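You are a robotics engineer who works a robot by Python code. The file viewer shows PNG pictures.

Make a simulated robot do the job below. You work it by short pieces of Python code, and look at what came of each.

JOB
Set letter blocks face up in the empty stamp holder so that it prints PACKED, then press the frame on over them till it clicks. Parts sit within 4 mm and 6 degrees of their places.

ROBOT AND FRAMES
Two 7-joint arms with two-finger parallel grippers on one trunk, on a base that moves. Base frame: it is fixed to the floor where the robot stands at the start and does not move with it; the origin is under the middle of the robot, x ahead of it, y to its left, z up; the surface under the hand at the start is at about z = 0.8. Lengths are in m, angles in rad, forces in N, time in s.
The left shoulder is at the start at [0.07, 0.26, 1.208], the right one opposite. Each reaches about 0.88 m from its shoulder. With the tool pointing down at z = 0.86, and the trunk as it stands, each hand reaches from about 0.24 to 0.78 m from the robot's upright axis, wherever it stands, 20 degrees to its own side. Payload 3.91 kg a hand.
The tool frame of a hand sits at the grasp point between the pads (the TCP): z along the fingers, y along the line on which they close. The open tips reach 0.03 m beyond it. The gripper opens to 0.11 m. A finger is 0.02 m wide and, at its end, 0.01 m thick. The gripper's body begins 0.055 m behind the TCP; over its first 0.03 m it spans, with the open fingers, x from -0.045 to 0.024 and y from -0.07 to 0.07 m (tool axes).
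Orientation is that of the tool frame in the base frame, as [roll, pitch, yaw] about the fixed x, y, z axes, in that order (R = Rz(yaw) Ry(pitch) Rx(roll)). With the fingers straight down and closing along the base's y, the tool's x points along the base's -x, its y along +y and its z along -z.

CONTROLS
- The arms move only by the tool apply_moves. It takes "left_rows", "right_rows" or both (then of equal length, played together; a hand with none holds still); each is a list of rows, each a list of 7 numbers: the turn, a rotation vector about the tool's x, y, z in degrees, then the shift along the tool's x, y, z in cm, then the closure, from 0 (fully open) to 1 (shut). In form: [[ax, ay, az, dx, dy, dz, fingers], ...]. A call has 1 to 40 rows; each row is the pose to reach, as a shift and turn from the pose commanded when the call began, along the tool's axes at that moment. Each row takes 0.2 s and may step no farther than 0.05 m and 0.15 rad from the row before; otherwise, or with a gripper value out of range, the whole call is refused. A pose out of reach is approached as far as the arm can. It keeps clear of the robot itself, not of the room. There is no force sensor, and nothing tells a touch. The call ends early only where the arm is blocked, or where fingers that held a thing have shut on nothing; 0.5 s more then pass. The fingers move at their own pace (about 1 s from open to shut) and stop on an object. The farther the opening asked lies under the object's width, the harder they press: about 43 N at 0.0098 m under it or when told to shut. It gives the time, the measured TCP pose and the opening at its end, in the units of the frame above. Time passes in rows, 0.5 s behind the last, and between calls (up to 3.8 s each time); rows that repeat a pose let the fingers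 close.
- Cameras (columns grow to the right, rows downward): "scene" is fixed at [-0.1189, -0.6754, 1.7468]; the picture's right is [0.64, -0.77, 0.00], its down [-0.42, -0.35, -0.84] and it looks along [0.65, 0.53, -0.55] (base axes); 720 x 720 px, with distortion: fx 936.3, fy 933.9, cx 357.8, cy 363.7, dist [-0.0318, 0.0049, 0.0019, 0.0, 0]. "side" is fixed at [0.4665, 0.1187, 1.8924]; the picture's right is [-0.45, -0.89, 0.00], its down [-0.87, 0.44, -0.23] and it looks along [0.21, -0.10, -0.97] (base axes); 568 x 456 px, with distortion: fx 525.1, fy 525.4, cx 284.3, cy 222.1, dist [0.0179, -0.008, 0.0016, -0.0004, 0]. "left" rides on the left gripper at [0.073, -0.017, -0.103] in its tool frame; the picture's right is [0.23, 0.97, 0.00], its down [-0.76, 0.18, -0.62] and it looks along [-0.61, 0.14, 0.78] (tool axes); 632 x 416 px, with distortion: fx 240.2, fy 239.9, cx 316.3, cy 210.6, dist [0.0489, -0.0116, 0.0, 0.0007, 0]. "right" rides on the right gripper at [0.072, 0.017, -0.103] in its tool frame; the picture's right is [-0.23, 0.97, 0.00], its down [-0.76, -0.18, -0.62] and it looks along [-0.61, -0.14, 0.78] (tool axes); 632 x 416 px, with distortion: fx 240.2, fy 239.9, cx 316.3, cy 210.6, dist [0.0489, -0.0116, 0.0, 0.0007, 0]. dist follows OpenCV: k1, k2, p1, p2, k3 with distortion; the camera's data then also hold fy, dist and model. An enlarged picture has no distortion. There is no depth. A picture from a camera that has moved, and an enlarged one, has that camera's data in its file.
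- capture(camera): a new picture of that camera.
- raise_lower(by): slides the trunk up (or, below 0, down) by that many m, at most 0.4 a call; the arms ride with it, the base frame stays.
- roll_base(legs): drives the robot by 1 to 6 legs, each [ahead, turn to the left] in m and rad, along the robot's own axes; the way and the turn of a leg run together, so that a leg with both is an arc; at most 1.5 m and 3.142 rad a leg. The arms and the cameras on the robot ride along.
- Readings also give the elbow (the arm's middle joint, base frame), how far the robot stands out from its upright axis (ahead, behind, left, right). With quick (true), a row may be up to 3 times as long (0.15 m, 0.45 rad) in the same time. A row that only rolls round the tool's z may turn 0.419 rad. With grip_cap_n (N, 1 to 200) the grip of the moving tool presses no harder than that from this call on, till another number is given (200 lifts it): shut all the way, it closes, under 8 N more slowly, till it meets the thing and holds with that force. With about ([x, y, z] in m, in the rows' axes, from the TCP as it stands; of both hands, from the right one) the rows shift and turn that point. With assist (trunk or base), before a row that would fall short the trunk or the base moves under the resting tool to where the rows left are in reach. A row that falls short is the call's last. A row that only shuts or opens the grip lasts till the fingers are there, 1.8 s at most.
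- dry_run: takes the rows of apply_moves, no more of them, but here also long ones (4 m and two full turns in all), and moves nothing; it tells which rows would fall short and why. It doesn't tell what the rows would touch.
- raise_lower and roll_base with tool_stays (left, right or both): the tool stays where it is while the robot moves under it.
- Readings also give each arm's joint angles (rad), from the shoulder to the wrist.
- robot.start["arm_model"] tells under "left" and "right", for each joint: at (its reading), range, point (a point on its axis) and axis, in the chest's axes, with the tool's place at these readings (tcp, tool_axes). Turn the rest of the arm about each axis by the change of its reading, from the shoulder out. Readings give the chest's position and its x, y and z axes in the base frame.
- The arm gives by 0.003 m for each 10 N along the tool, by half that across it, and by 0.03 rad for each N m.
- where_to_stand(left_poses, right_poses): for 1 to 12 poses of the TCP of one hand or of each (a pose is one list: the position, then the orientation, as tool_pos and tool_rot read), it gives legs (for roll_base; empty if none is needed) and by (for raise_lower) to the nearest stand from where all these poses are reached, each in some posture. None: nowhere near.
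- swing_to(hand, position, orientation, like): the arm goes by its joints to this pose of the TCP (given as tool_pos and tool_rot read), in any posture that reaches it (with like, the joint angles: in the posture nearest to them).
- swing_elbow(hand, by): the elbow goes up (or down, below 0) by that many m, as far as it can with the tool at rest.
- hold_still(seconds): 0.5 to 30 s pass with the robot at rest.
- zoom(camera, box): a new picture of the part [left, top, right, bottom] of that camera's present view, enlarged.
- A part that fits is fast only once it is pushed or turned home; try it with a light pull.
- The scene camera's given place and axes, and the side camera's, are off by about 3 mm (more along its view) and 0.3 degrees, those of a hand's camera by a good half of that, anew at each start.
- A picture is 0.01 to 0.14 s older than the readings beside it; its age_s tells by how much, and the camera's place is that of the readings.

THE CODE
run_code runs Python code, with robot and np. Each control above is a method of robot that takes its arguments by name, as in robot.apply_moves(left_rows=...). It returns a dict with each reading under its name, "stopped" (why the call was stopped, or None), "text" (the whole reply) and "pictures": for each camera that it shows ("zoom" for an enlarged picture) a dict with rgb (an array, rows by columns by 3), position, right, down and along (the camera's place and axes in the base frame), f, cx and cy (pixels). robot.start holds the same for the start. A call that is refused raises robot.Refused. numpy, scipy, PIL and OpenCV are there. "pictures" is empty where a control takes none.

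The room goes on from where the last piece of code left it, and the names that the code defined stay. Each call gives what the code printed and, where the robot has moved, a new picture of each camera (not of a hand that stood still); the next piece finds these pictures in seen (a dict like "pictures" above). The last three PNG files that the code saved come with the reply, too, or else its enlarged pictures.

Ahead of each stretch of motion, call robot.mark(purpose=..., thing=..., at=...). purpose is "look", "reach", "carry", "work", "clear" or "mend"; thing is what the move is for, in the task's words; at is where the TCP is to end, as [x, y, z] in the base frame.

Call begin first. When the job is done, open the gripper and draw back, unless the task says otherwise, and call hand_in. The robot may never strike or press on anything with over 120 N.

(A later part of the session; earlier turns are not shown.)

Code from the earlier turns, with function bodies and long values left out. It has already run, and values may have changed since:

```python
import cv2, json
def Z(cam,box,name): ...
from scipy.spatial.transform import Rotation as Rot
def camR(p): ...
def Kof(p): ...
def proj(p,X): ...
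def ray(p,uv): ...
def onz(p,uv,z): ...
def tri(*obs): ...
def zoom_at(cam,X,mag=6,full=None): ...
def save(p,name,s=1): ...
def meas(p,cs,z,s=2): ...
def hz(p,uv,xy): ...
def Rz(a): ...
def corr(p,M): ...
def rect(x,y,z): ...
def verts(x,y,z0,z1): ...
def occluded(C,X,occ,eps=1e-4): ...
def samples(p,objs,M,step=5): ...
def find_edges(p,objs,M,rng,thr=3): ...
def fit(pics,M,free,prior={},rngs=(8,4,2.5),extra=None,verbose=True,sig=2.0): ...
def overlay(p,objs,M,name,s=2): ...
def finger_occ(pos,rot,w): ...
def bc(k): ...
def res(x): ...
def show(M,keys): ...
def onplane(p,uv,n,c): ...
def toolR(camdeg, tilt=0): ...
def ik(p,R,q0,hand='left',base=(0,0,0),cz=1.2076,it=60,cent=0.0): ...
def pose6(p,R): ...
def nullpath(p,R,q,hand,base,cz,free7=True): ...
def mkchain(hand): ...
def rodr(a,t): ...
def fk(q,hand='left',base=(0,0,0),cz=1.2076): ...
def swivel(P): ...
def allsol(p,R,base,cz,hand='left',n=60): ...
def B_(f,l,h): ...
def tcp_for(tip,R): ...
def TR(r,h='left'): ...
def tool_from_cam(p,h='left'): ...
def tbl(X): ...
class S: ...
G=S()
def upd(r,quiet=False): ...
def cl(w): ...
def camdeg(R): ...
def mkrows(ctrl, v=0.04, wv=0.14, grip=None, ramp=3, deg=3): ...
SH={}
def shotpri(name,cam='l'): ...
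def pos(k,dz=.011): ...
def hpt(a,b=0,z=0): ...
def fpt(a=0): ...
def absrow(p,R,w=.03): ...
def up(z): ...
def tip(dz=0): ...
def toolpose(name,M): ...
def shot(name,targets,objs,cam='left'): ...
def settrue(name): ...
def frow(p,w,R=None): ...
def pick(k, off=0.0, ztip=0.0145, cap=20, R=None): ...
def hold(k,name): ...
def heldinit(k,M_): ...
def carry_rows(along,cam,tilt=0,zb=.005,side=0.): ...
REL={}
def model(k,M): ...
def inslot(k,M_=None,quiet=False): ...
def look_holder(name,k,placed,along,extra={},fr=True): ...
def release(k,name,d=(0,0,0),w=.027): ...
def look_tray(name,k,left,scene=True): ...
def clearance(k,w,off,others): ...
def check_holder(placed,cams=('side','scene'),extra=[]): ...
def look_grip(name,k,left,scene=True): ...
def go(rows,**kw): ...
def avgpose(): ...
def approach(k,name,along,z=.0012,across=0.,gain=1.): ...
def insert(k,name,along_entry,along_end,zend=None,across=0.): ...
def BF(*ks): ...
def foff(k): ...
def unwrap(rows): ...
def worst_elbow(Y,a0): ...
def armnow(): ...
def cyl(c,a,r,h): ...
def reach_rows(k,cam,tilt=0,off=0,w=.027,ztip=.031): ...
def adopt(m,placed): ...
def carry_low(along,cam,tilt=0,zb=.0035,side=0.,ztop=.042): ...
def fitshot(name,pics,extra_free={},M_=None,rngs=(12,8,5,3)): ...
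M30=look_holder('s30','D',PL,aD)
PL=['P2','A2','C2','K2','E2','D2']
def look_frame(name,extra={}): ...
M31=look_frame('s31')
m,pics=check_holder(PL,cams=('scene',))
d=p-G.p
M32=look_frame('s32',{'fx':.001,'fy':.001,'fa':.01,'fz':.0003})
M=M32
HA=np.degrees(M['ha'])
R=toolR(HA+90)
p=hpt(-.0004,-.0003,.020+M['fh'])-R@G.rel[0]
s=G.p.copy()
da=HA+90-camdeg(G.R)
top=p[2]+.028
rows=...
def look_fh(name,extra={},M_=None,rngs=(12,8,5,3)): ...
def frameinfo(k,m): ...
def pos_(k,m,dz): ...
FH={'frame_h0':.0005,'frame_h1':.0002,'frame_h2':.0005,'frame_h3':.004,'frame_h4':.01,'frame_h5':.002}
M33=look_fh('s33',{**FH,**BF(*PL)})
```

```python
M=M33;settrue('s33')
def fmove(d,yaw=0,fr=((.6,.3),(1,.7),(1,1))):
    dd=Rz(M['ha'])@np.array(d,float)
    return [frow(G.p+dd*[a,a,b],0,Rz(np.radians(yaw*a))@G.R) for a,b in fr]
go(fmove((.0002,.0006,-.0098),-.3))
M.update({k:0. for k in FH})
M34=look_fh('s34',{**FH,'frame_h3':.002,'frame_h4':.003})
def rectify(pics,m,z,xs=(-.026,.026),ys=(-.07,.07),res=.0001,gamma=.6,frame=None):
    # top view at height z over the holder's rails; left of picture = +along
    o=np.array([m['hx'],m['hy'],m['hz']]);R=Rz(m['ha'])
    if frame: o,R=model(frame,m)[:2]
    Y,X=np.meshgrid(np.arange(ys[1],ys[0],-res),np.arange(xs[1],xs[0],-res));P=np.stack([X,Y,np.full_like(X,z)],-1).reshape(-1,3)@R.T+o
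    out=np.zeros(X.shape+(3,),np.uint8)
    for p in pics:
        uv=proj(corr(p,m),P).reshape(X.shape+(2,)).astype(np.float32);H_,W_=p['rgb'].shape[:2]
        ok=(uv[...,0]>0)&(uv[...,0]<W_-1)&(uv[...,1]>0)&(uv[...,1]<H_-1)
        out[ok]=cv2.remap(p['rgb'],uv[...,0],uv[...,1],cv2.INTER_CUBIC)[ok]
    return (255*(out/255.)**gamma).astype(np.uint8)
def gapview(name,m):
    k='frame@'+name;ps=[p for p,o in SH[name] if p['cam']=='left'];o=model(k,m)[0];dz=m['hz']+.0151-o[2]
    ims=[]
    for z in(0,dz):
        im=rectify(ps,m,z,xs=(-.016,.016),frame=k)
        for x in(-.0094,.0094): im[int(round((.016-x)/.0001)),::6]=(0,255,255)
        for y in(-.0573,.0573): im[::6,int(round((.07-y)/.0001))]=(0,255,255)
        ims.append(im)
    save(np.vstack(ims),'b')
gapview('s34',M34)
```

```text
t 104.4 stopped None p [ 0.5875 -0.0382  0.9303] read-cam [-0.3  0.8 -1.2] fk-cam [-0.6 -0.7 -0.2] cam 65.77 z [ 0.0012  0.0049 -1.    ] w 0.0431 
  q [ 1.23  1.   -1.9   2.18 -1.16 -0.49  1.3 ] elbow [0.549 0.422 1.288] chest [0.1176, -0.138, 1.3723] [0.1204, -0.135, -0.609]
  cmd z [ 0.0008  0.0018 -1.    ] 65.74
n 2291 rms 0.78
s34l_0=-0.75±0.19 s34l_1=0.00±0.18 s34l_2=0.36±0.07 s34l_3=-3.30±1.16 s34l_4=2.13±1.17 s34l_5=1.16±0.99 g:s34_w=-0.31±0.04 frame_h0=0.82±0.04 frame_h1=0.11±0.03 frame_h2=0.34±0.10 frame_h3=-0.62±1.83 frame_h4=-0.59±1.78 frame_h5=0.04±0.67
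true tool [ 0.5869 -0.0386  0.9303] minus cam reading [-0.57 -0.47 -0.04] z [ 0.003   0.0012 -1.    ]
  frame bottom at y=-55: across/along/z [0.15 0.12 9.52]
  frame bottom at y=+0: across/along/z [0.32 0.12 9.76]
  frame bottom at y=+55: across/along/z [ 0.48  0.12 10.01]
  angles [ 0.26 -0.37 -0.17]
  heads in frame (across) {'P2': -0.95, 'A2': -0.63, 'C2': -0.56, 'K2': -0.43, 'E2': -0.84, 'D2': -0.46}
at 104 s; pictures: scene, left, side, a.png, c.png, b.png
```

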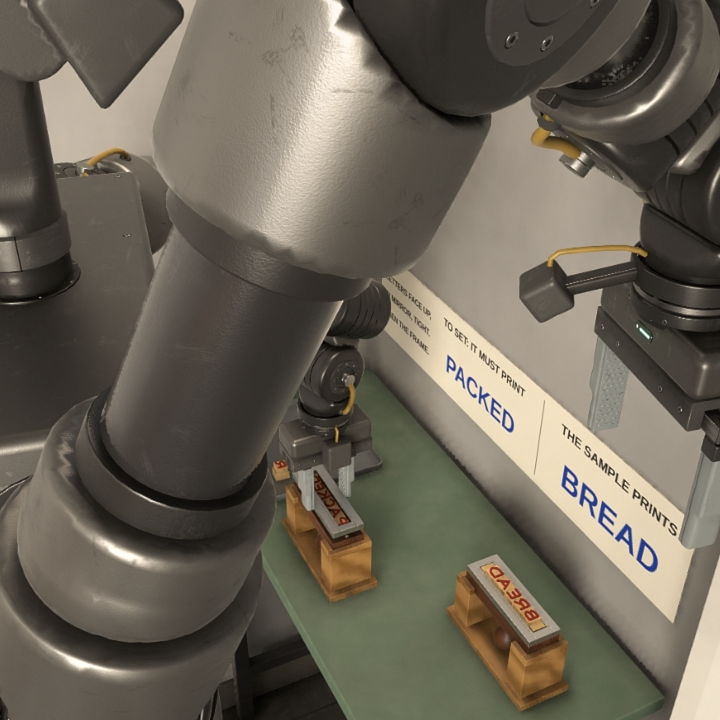

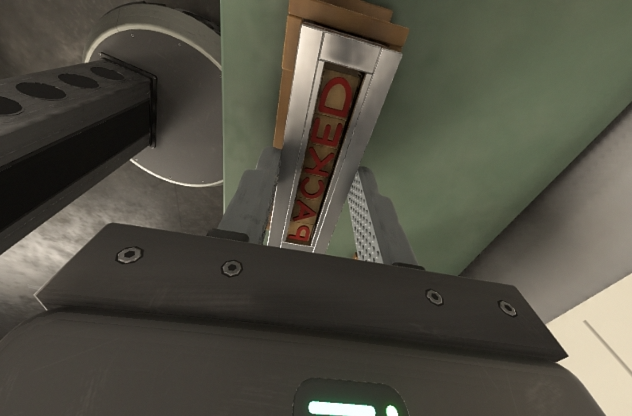

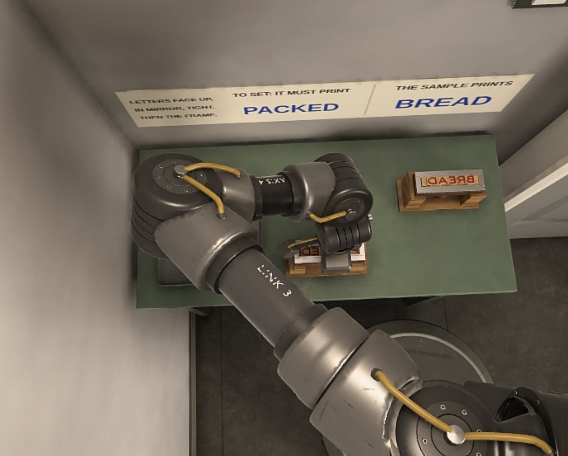

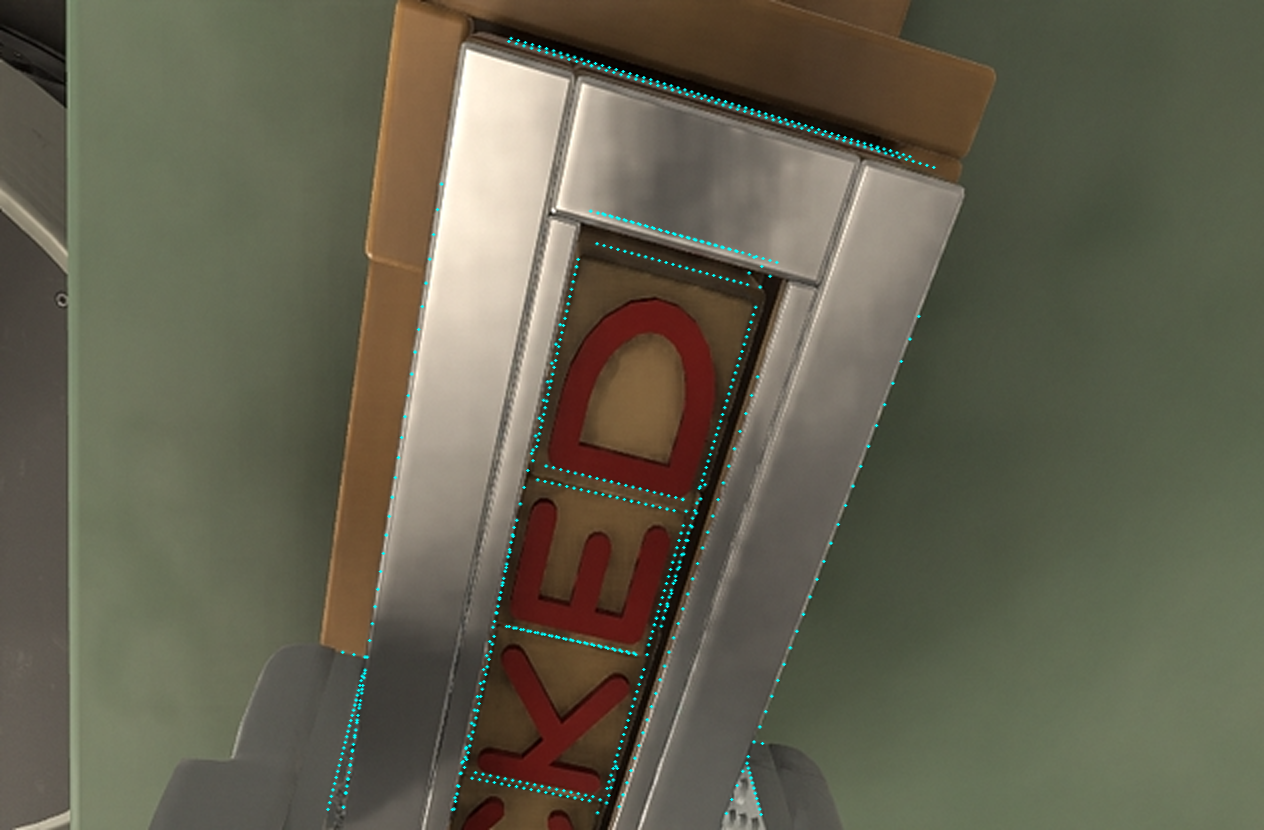

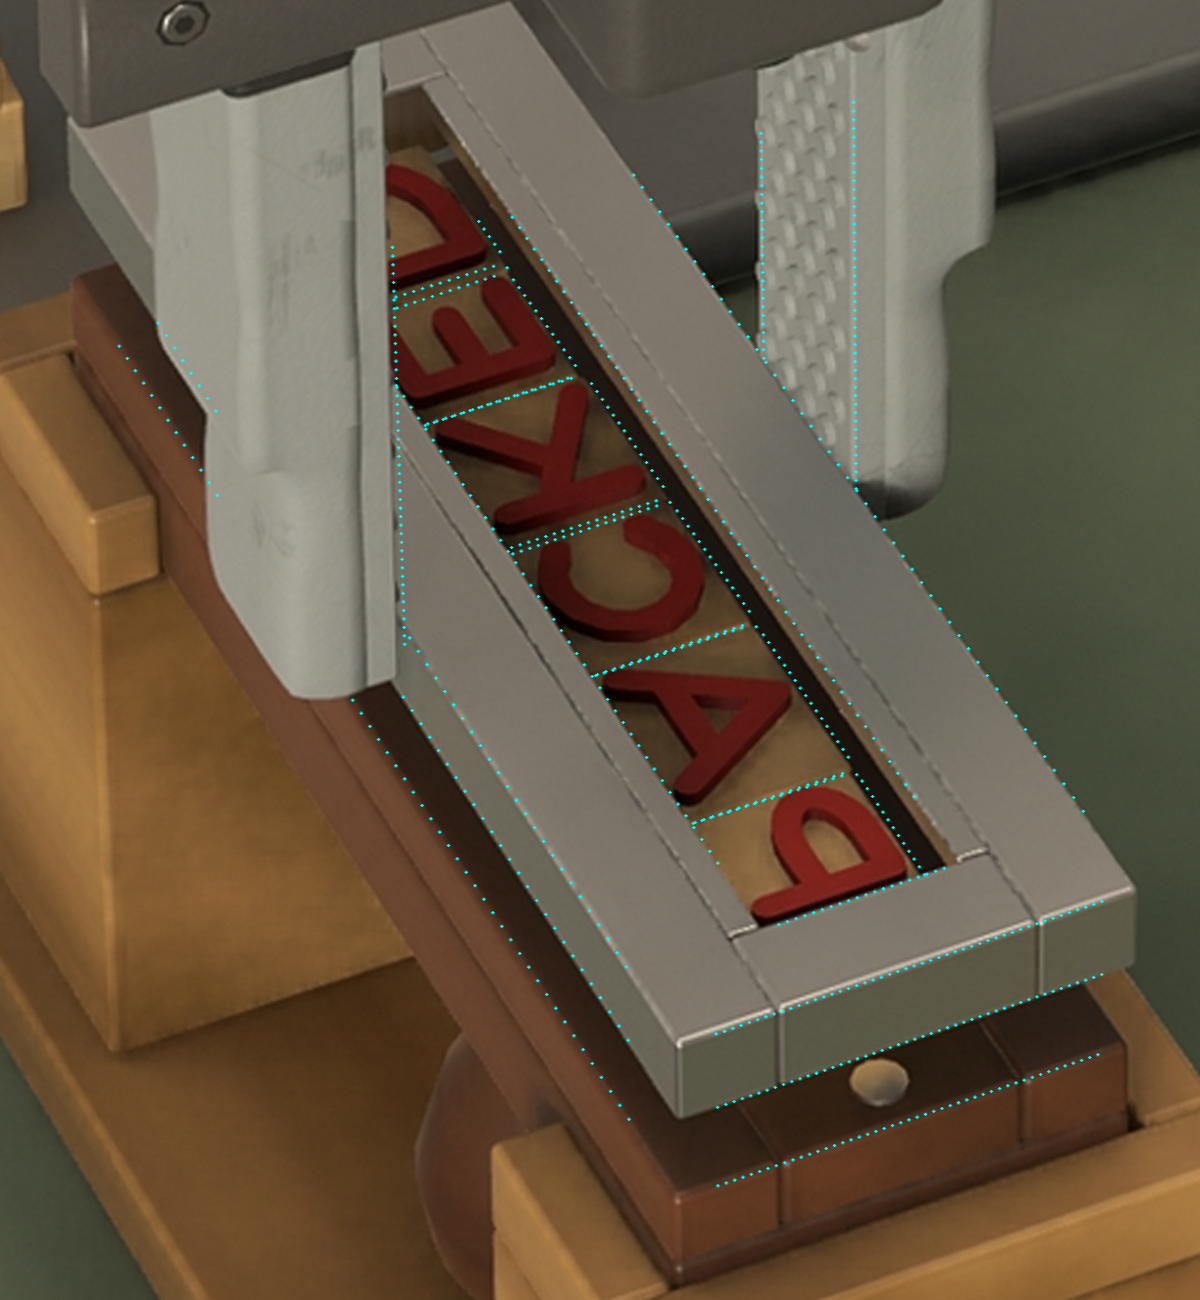

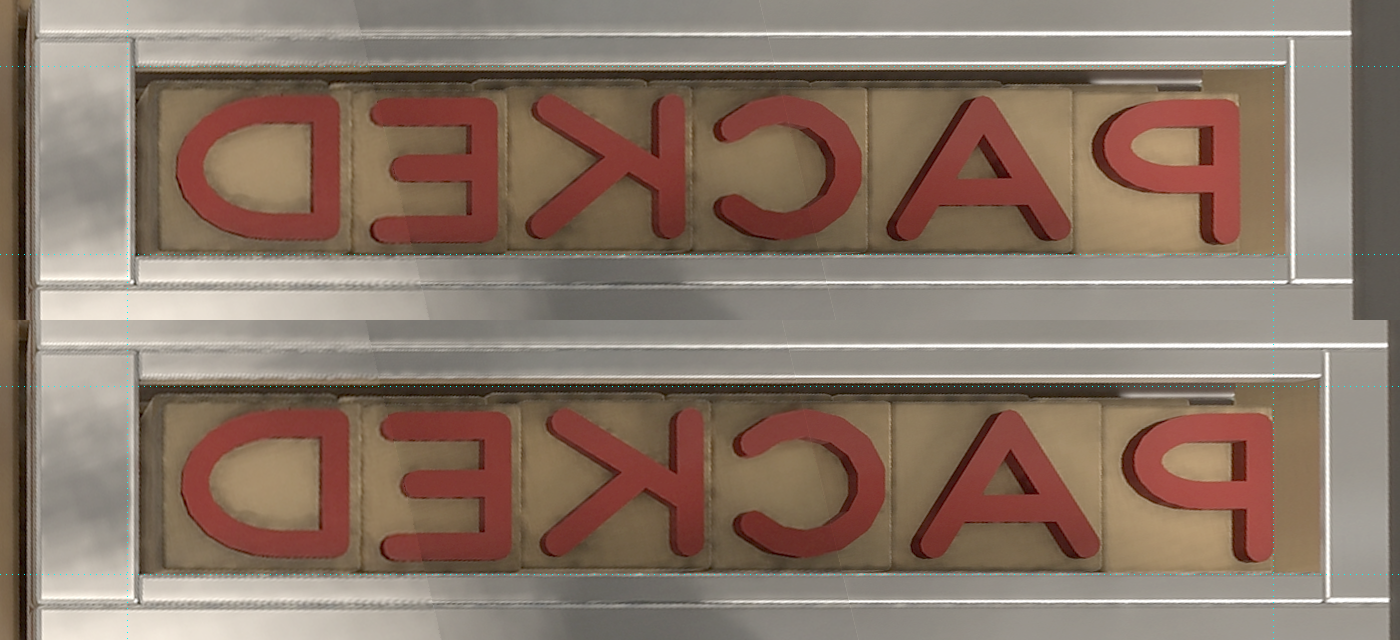

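```python
M=M34;M.update({k:0. for k in FH});M['frame_h1']=.0001;settrue('s34')
go(fmove((-.00075,0,-.0002),0,fr=((1,1),)))
M35=look_fh('s35');gapview('s35',M35)
```

```text
t 104.9 stopped None p [ 0.5863 -0.0386  0.93  ] read-cam [-0.4  0.6 -0. ] fk-cam [-0.5 -0.7  1.4] cam 65.77 z [ 0.0014  0.0033 -1.    ] w 0.0431 
  q [ 1.23  1.   -1.9   2.19 -1.16 -0.49  1.3 ] elbow [0.55  0.423 1.286] chest [0.1177, -0.138, 1.3723] [0.1204, -0.135, -0.609]
  cmd z [ 0.001   0.0024 -1.    ] 65.75
n 2267 rms 0.82
s35l_0=-0.72±0.17 s35l_1=-0.09±0.18 s35l_2=-0.52±0.05 s35l_3=-4.84±1.14 s35l_4=2.57±1.09 s35l_5=1.13±1.00 g:s35_w=-0.23±0.04
true tool [ 0.5859 -0.0387  0.9307] minus cam reading [-0.4  -0.03  0.71] z [ 0.0032 -0.002  -1.    ]
  frame bottom at y=-55: across/along/z [-0.72 -1.22 10.44]
  frame bottom at y=+0: across/along/z [-0.57 -1.22 10.57]
  frame bottom at y=+55: across/along/z [-0.42 -1.22 10.7 ]
  angles [ 0.13 -0.42 -0.15]
  heads in frame (across) {'P2': -0.08, 'A2': 0.25, 'C2': 0.32, 'K2': 0.45, 'E2': 0.05, 'D2': 0.43}
at 105 s; pictures: scene, side, a.png, c.png, b.png
```

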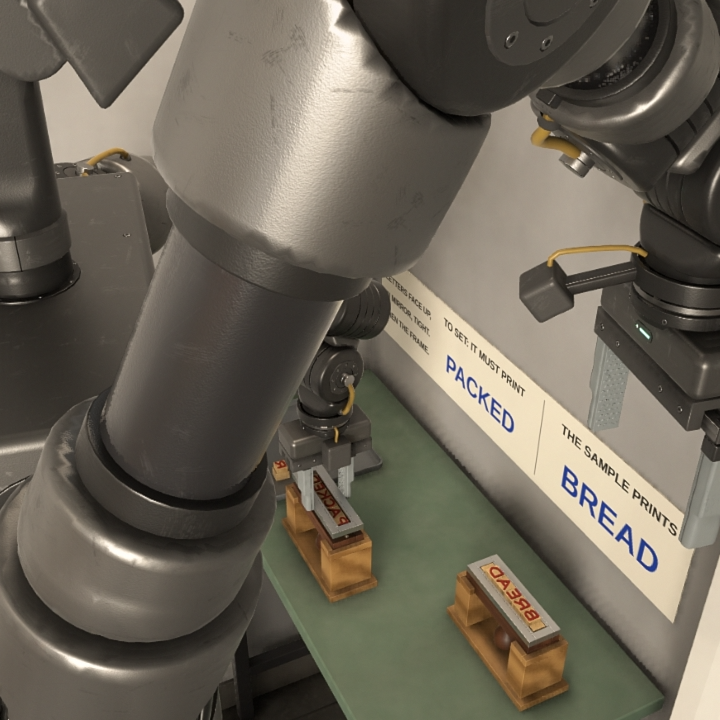

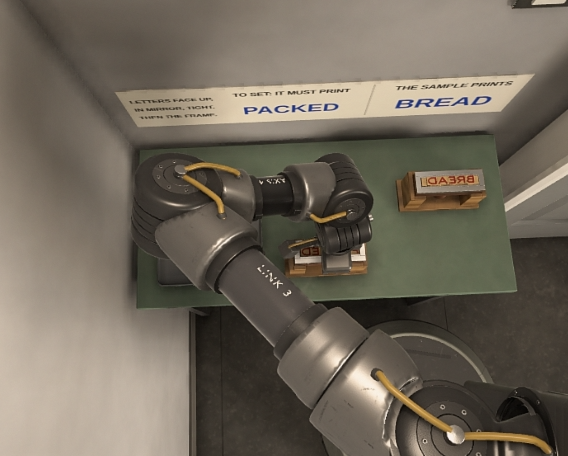

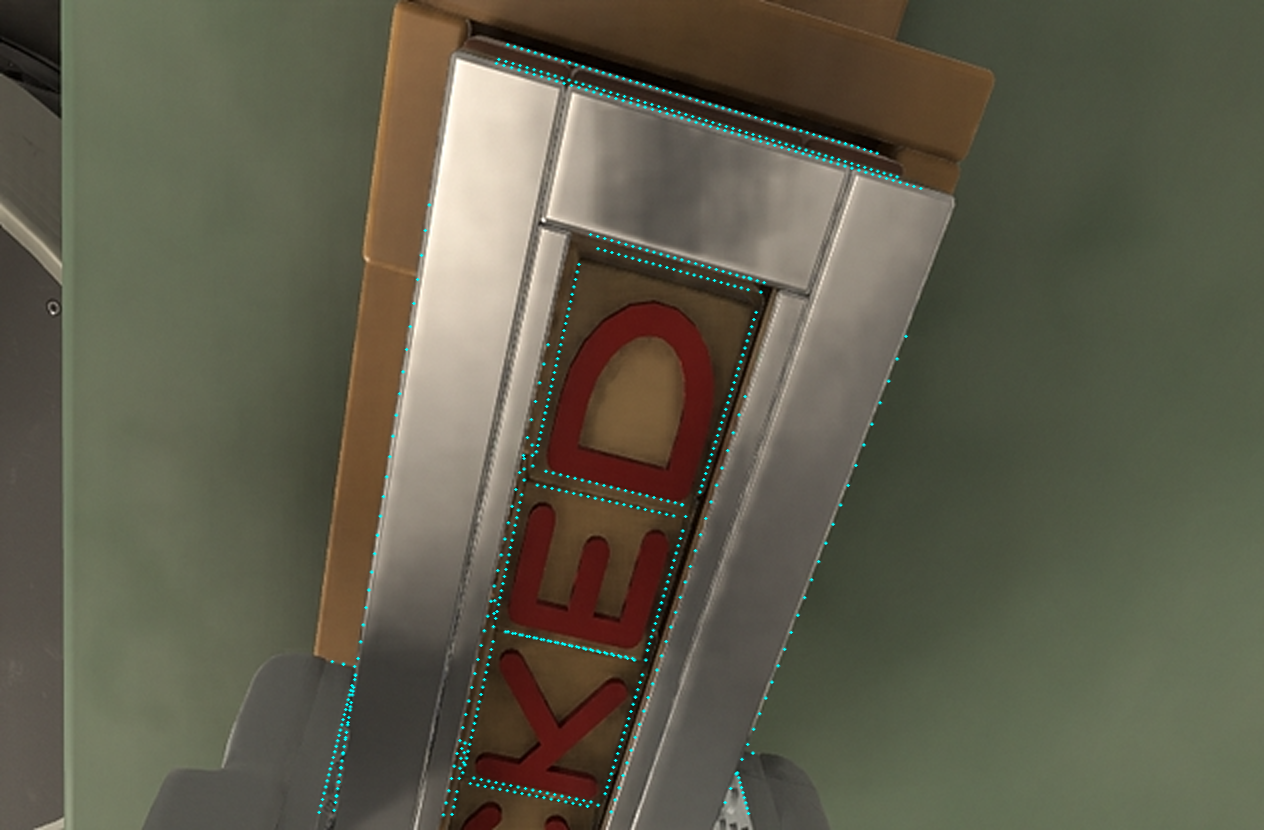

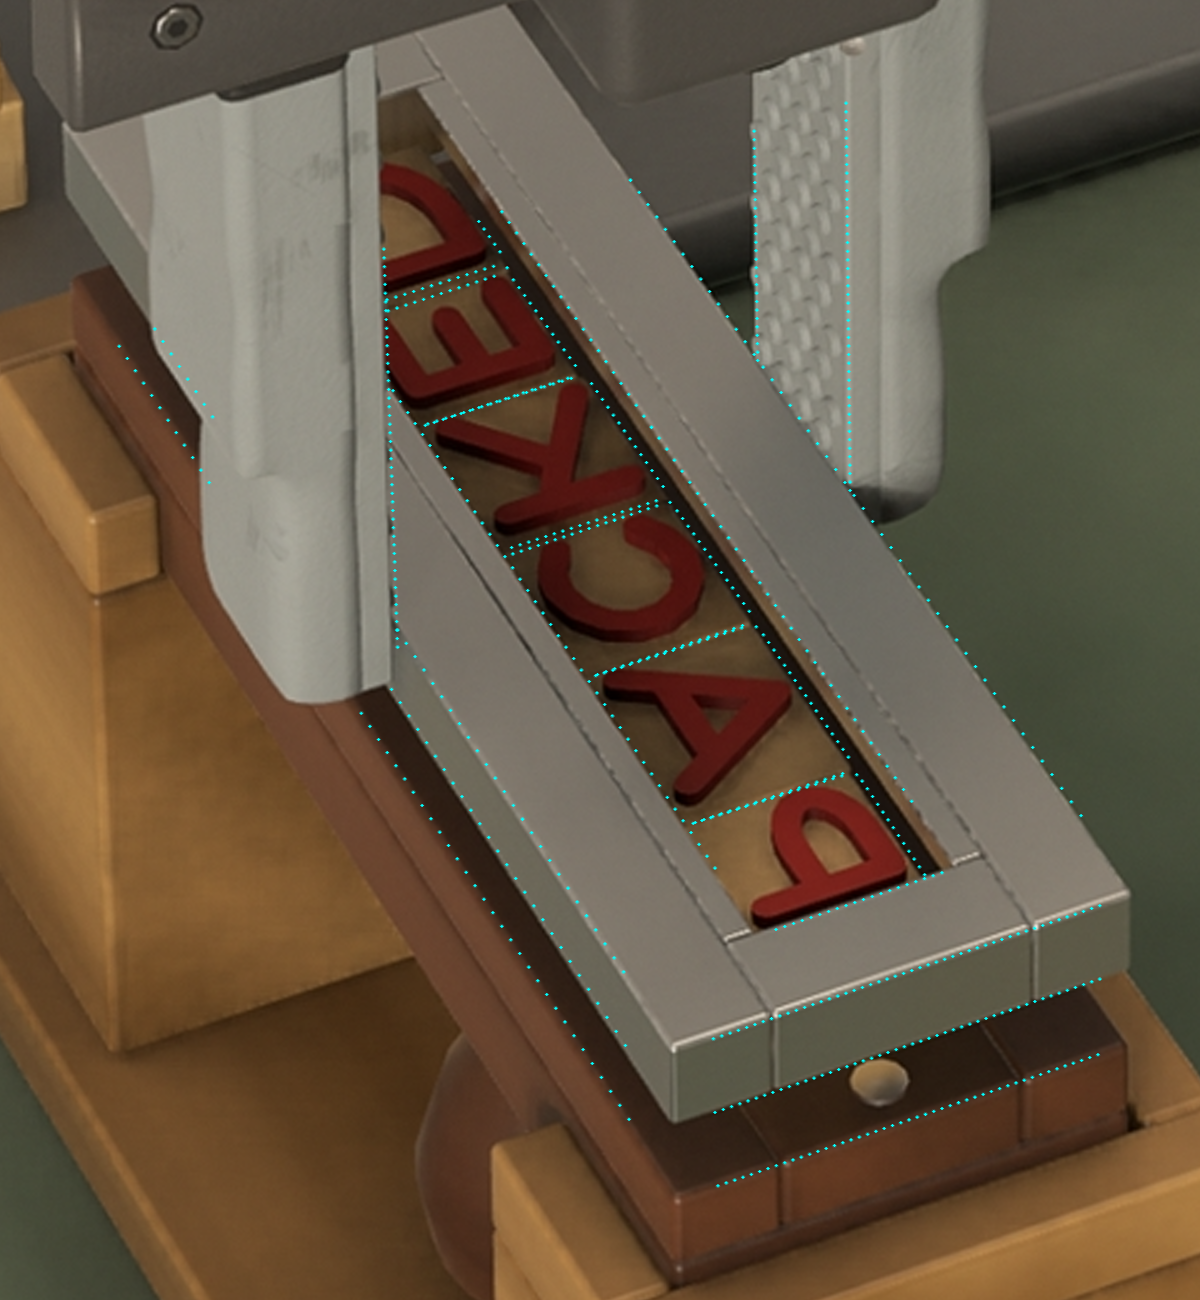

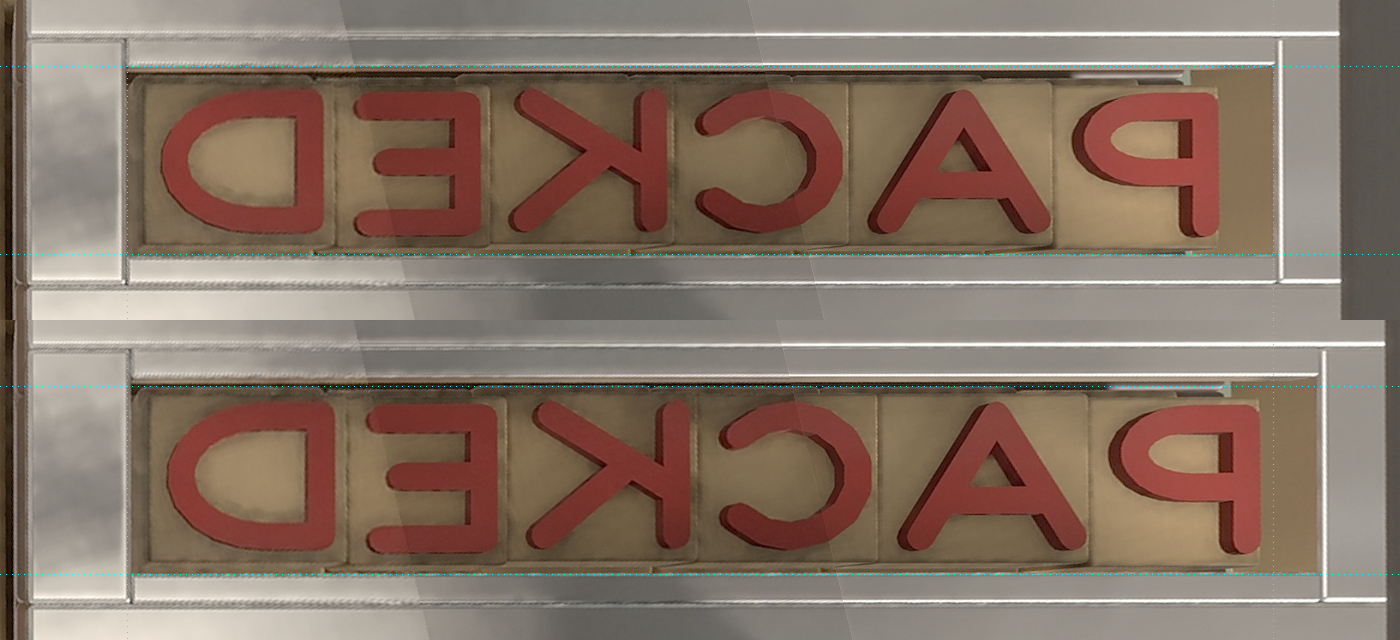

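```python
M=M35;settrue('s35');Rh=Rz(M['ha'])
ds=[(0,0,-.001),(0,0,-.0025),(0,.0001,-.0042),(0,.0003,-.006),(.0001,.0006,-.008),(.0002,.0008,-.0095)]
go([frow(G.p+Rh@np.array(d),0) for d in ds])
M36=look_fh('s36');gapview('s36',M36)
```

```text
t 106.3 stopped None p [ 0.586  -0.0379  0.9221] read-cam [ 2.   0.2 -0.3] fk-cam [ 0.1 -1.2  0. ] cam 65.65 z [ 0.0012  0.0037 -1.    ] w 0.0431 
  q [ 1.21  0.99 -1.9   2.16 -1.14 -0.5   1.28] elbow [0.548 0.419 1.282] chest [0.1174, -0.1378, 1.3724] [0.1204, -0.135, -0.609]
  cmd z [ 0.001   0.0027 -1.    ] 65.75
n 2226 rms 0.85
s36l_0=0.43±0.18 s36l_1=0.02±0.18 s36l_2=0.35±0.05 s36l_3=-4.29±1.21 s36l_4=-1.54±1.17 s36l_5=2.83±1.04 g:s36_w=-0.19±0.04
true tool [ 0.5861 -0.0386  0.9222] minus cam reading [ 0.11 -0.71  0.06] z [ 0.0009 -0.0006 -1.    ]
  frame bottom at y=-55: across/along/z [-0.95 -1.03  1.85]
  frame bottom at y=+0: across/along/z [-0.48 -1.03  1.99]
  frame bottom at y=+55: across/along/z [-0.01 -1.03  2.13]
  angles [ 0.15 -0.27 -0.49]
  heads in frame (across) {'P2': 0.14, 'A2': 0.36, 'C2': 0.32, 'K2': 0.33, 'E2': -0.17, 'D2': 0.1}
at 106 s; pictures: scene, left, side, a.png, c.png, b.png
```

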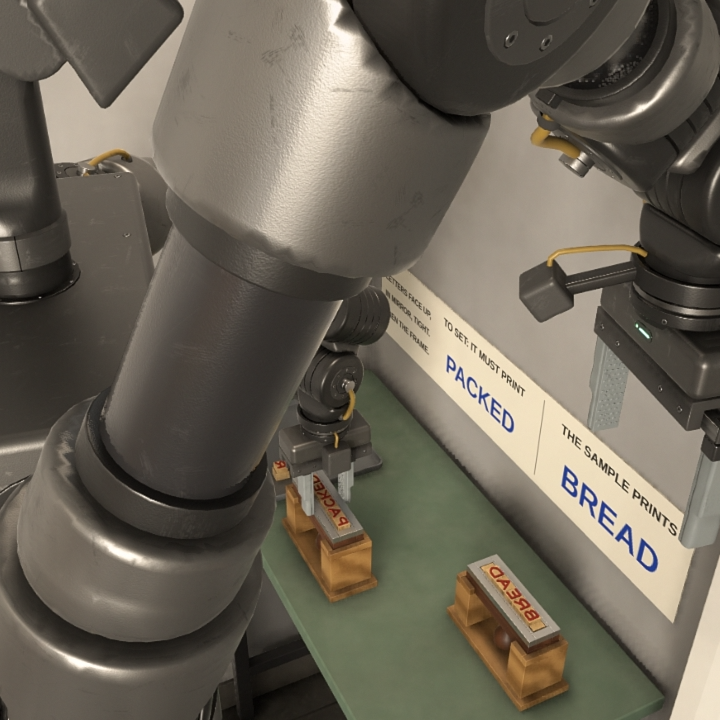

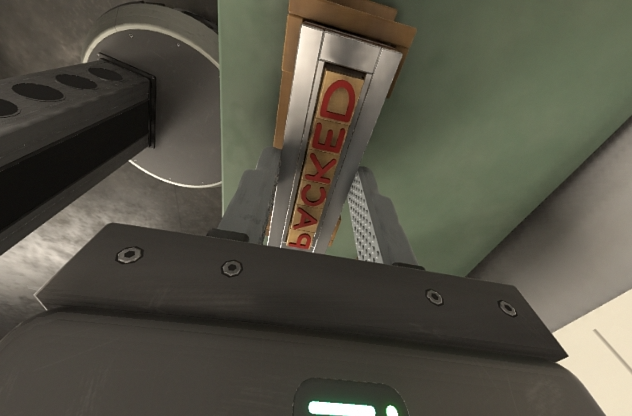

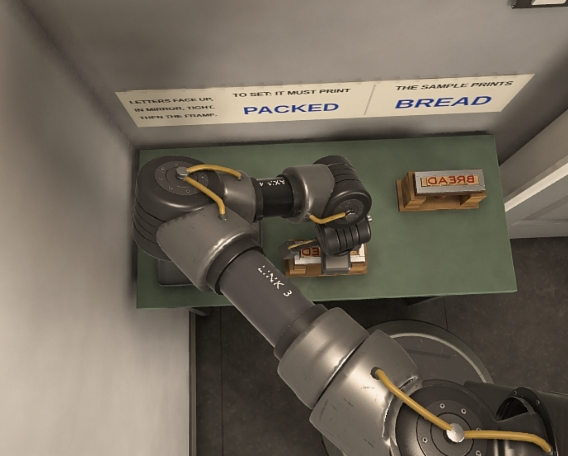

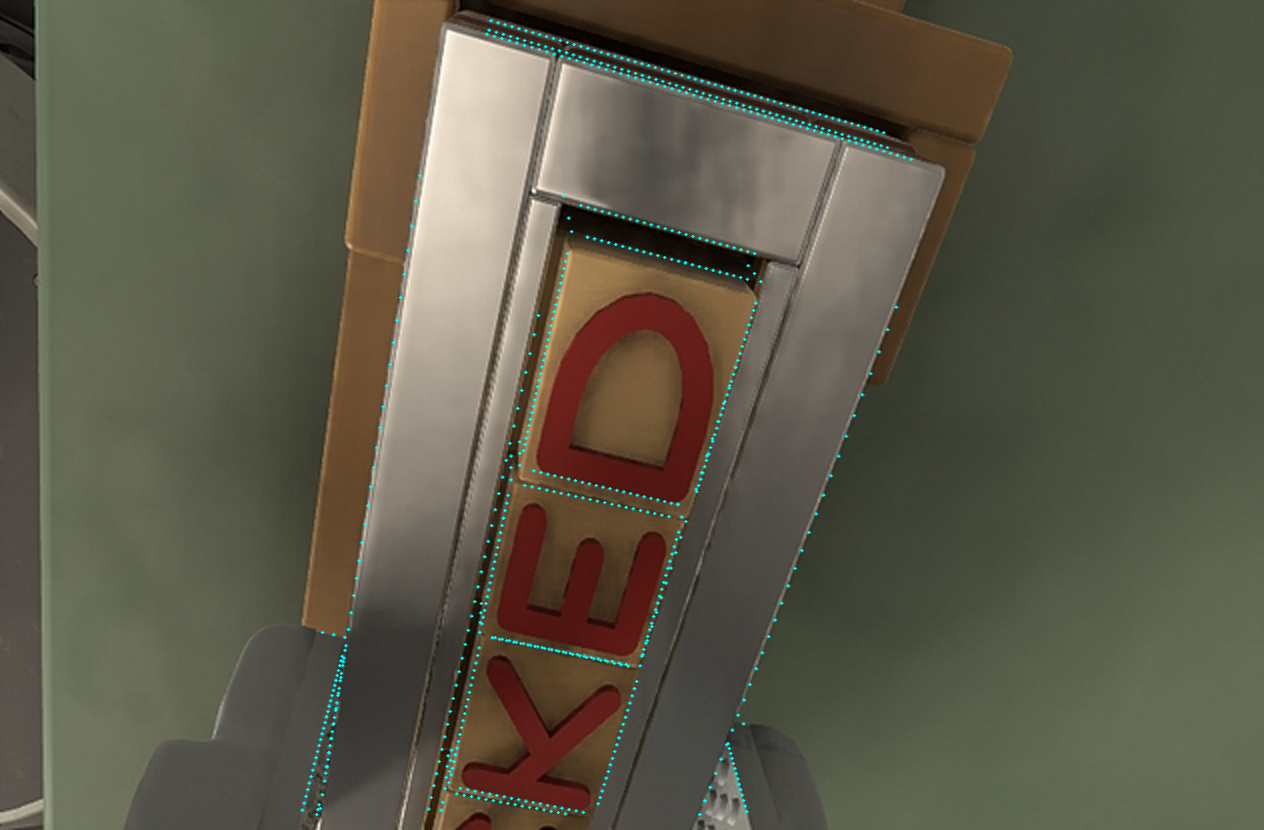

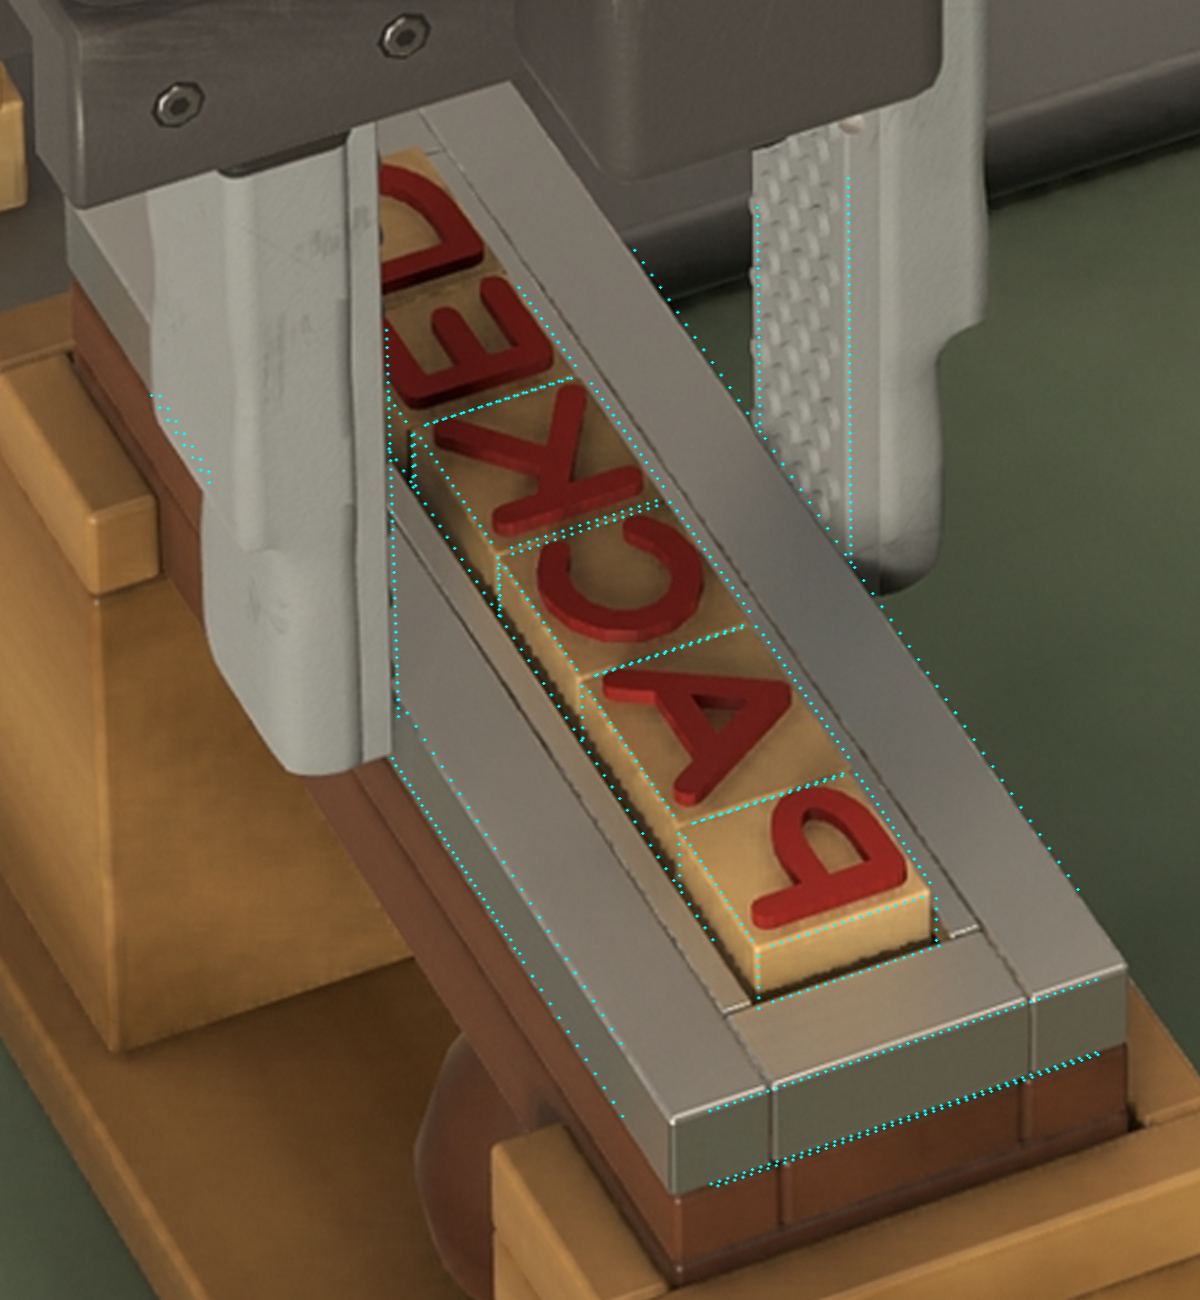

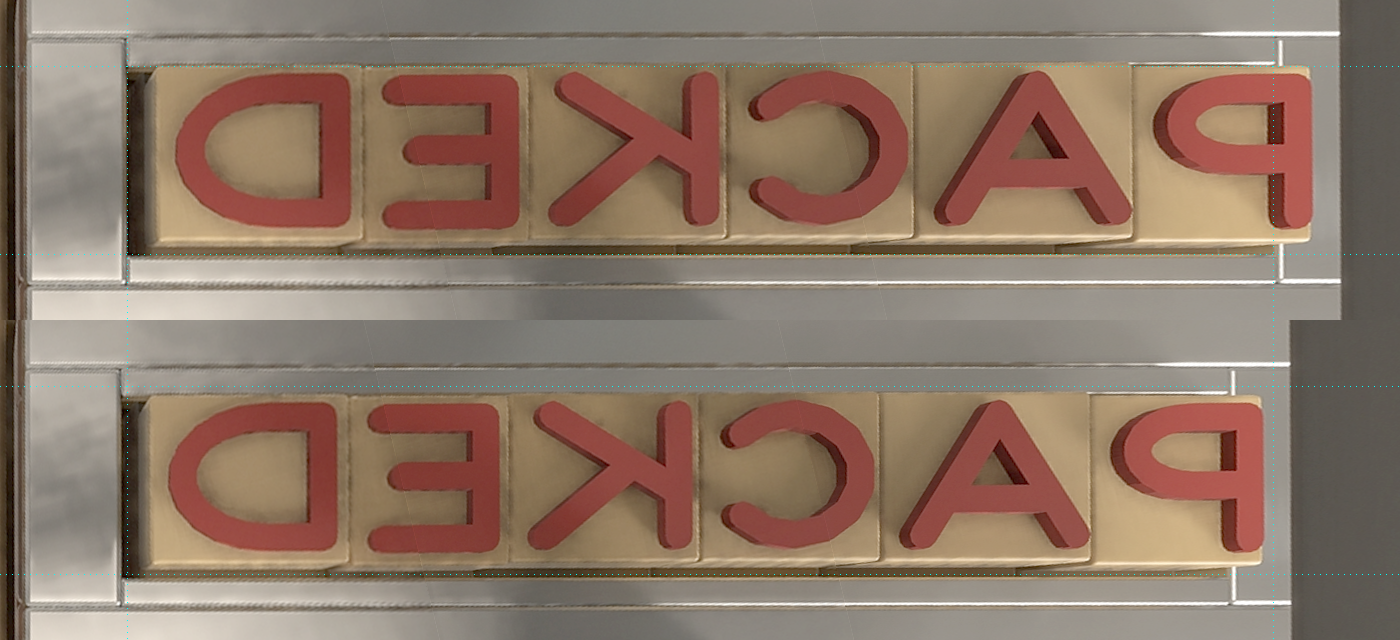

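```python
M=M36;settrue('s36');Rh=Rz(M['ha'])
robot.mark(purpose='work',thing='frame',at=list(G.p-up(.002)))
ds=[(.0002,.0005,-.001),(.0003,.0006,-.003),(.0003,.0006,-.005),(.0003,.0006,-.007),(.0003,.0006,-.008)]
go([frow(G.p+Rh@np.array(d),0) for d in ds]);print(G.r['text'][:300])
M37=look_fh('s37');gapview('s37',M37)
save(np.hstack([cv2.resize(SH[n][3][0]['rgb'][330:620,200:620],None,fx=2,fy=2,interpolation=cv2.INTER_CUBIC) for n in('s36','s37')]),'a')
```

```text
t 107.7 stopped None p [ 0.5869 -0.038   0.9207] read-cam [ 0.6 -0.  -0.8] fk-cam [ 0.5  0.1 -0.4] cam 65.67 z [-0.0018 -0.0004 -1.    ] w 0.0431 
  q [ 1.2   1.   -1.89  2.15 -1.12 -0.5   1.25] elbow [0.545 0.422 1.278] chest [0.1152, -0.1374, 1.3714] [0.1204, -0.135, -0.609]
  cmd z [ 0.0004  0.0021 -1.    ] 65.73
t: 107.7
left_tool_pos: [0.5875, -0.038, 0.9199]
left_tool_rot: [-3.14, 0.001, 1.145]
left_gripper_width: 0.0431
left_joint angles: [1.204, 0.998, -1.89, 2.149, -1.124, -0.497, 1.251]
left_elbow: [0.6702, 0.1629, 1.2782]
right_tool_pos: [0.3665, -0.5196, 1.3745]
right_tool_rot: [3.14, 0.001, 2.534]

n 2250 rms 0.86
s37l_0=-0.15±0.18 s37l_1=0.52±0.19 s37l_2=-0.57±0.05 s37l_3=-0.22±1.23 s37l_4=-0.79±1.16 s37l_5=3.82±1.05 g:s37_w=-0.18±0.04
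true tool [ 0.5866 -0.038   0.9214] minus cam reading [-0.23 -0.02  0.79] z [-0.0001 -0.001  -1.    ]
  frame bottom at y=-55: across/along/z [-0.77 -0.36  1.17]
  frame bottom at y=+0: across/along/z [-0.3  -0.36  1.27]
  frame bottom at y=+55: across/along/z [ 0.17 -0.36  1.37]
  angles [ 0.1  -0.23 -0.49]
  heads in frame (across) {'P2': -0.05, 'A2': 0.17, 'C2': 0.13, 'K2': 0.15, 'E2': -0.35, 'D2': -0.08}
at 108 s; pictures: scene, side, c.png, b.png, a.png
```

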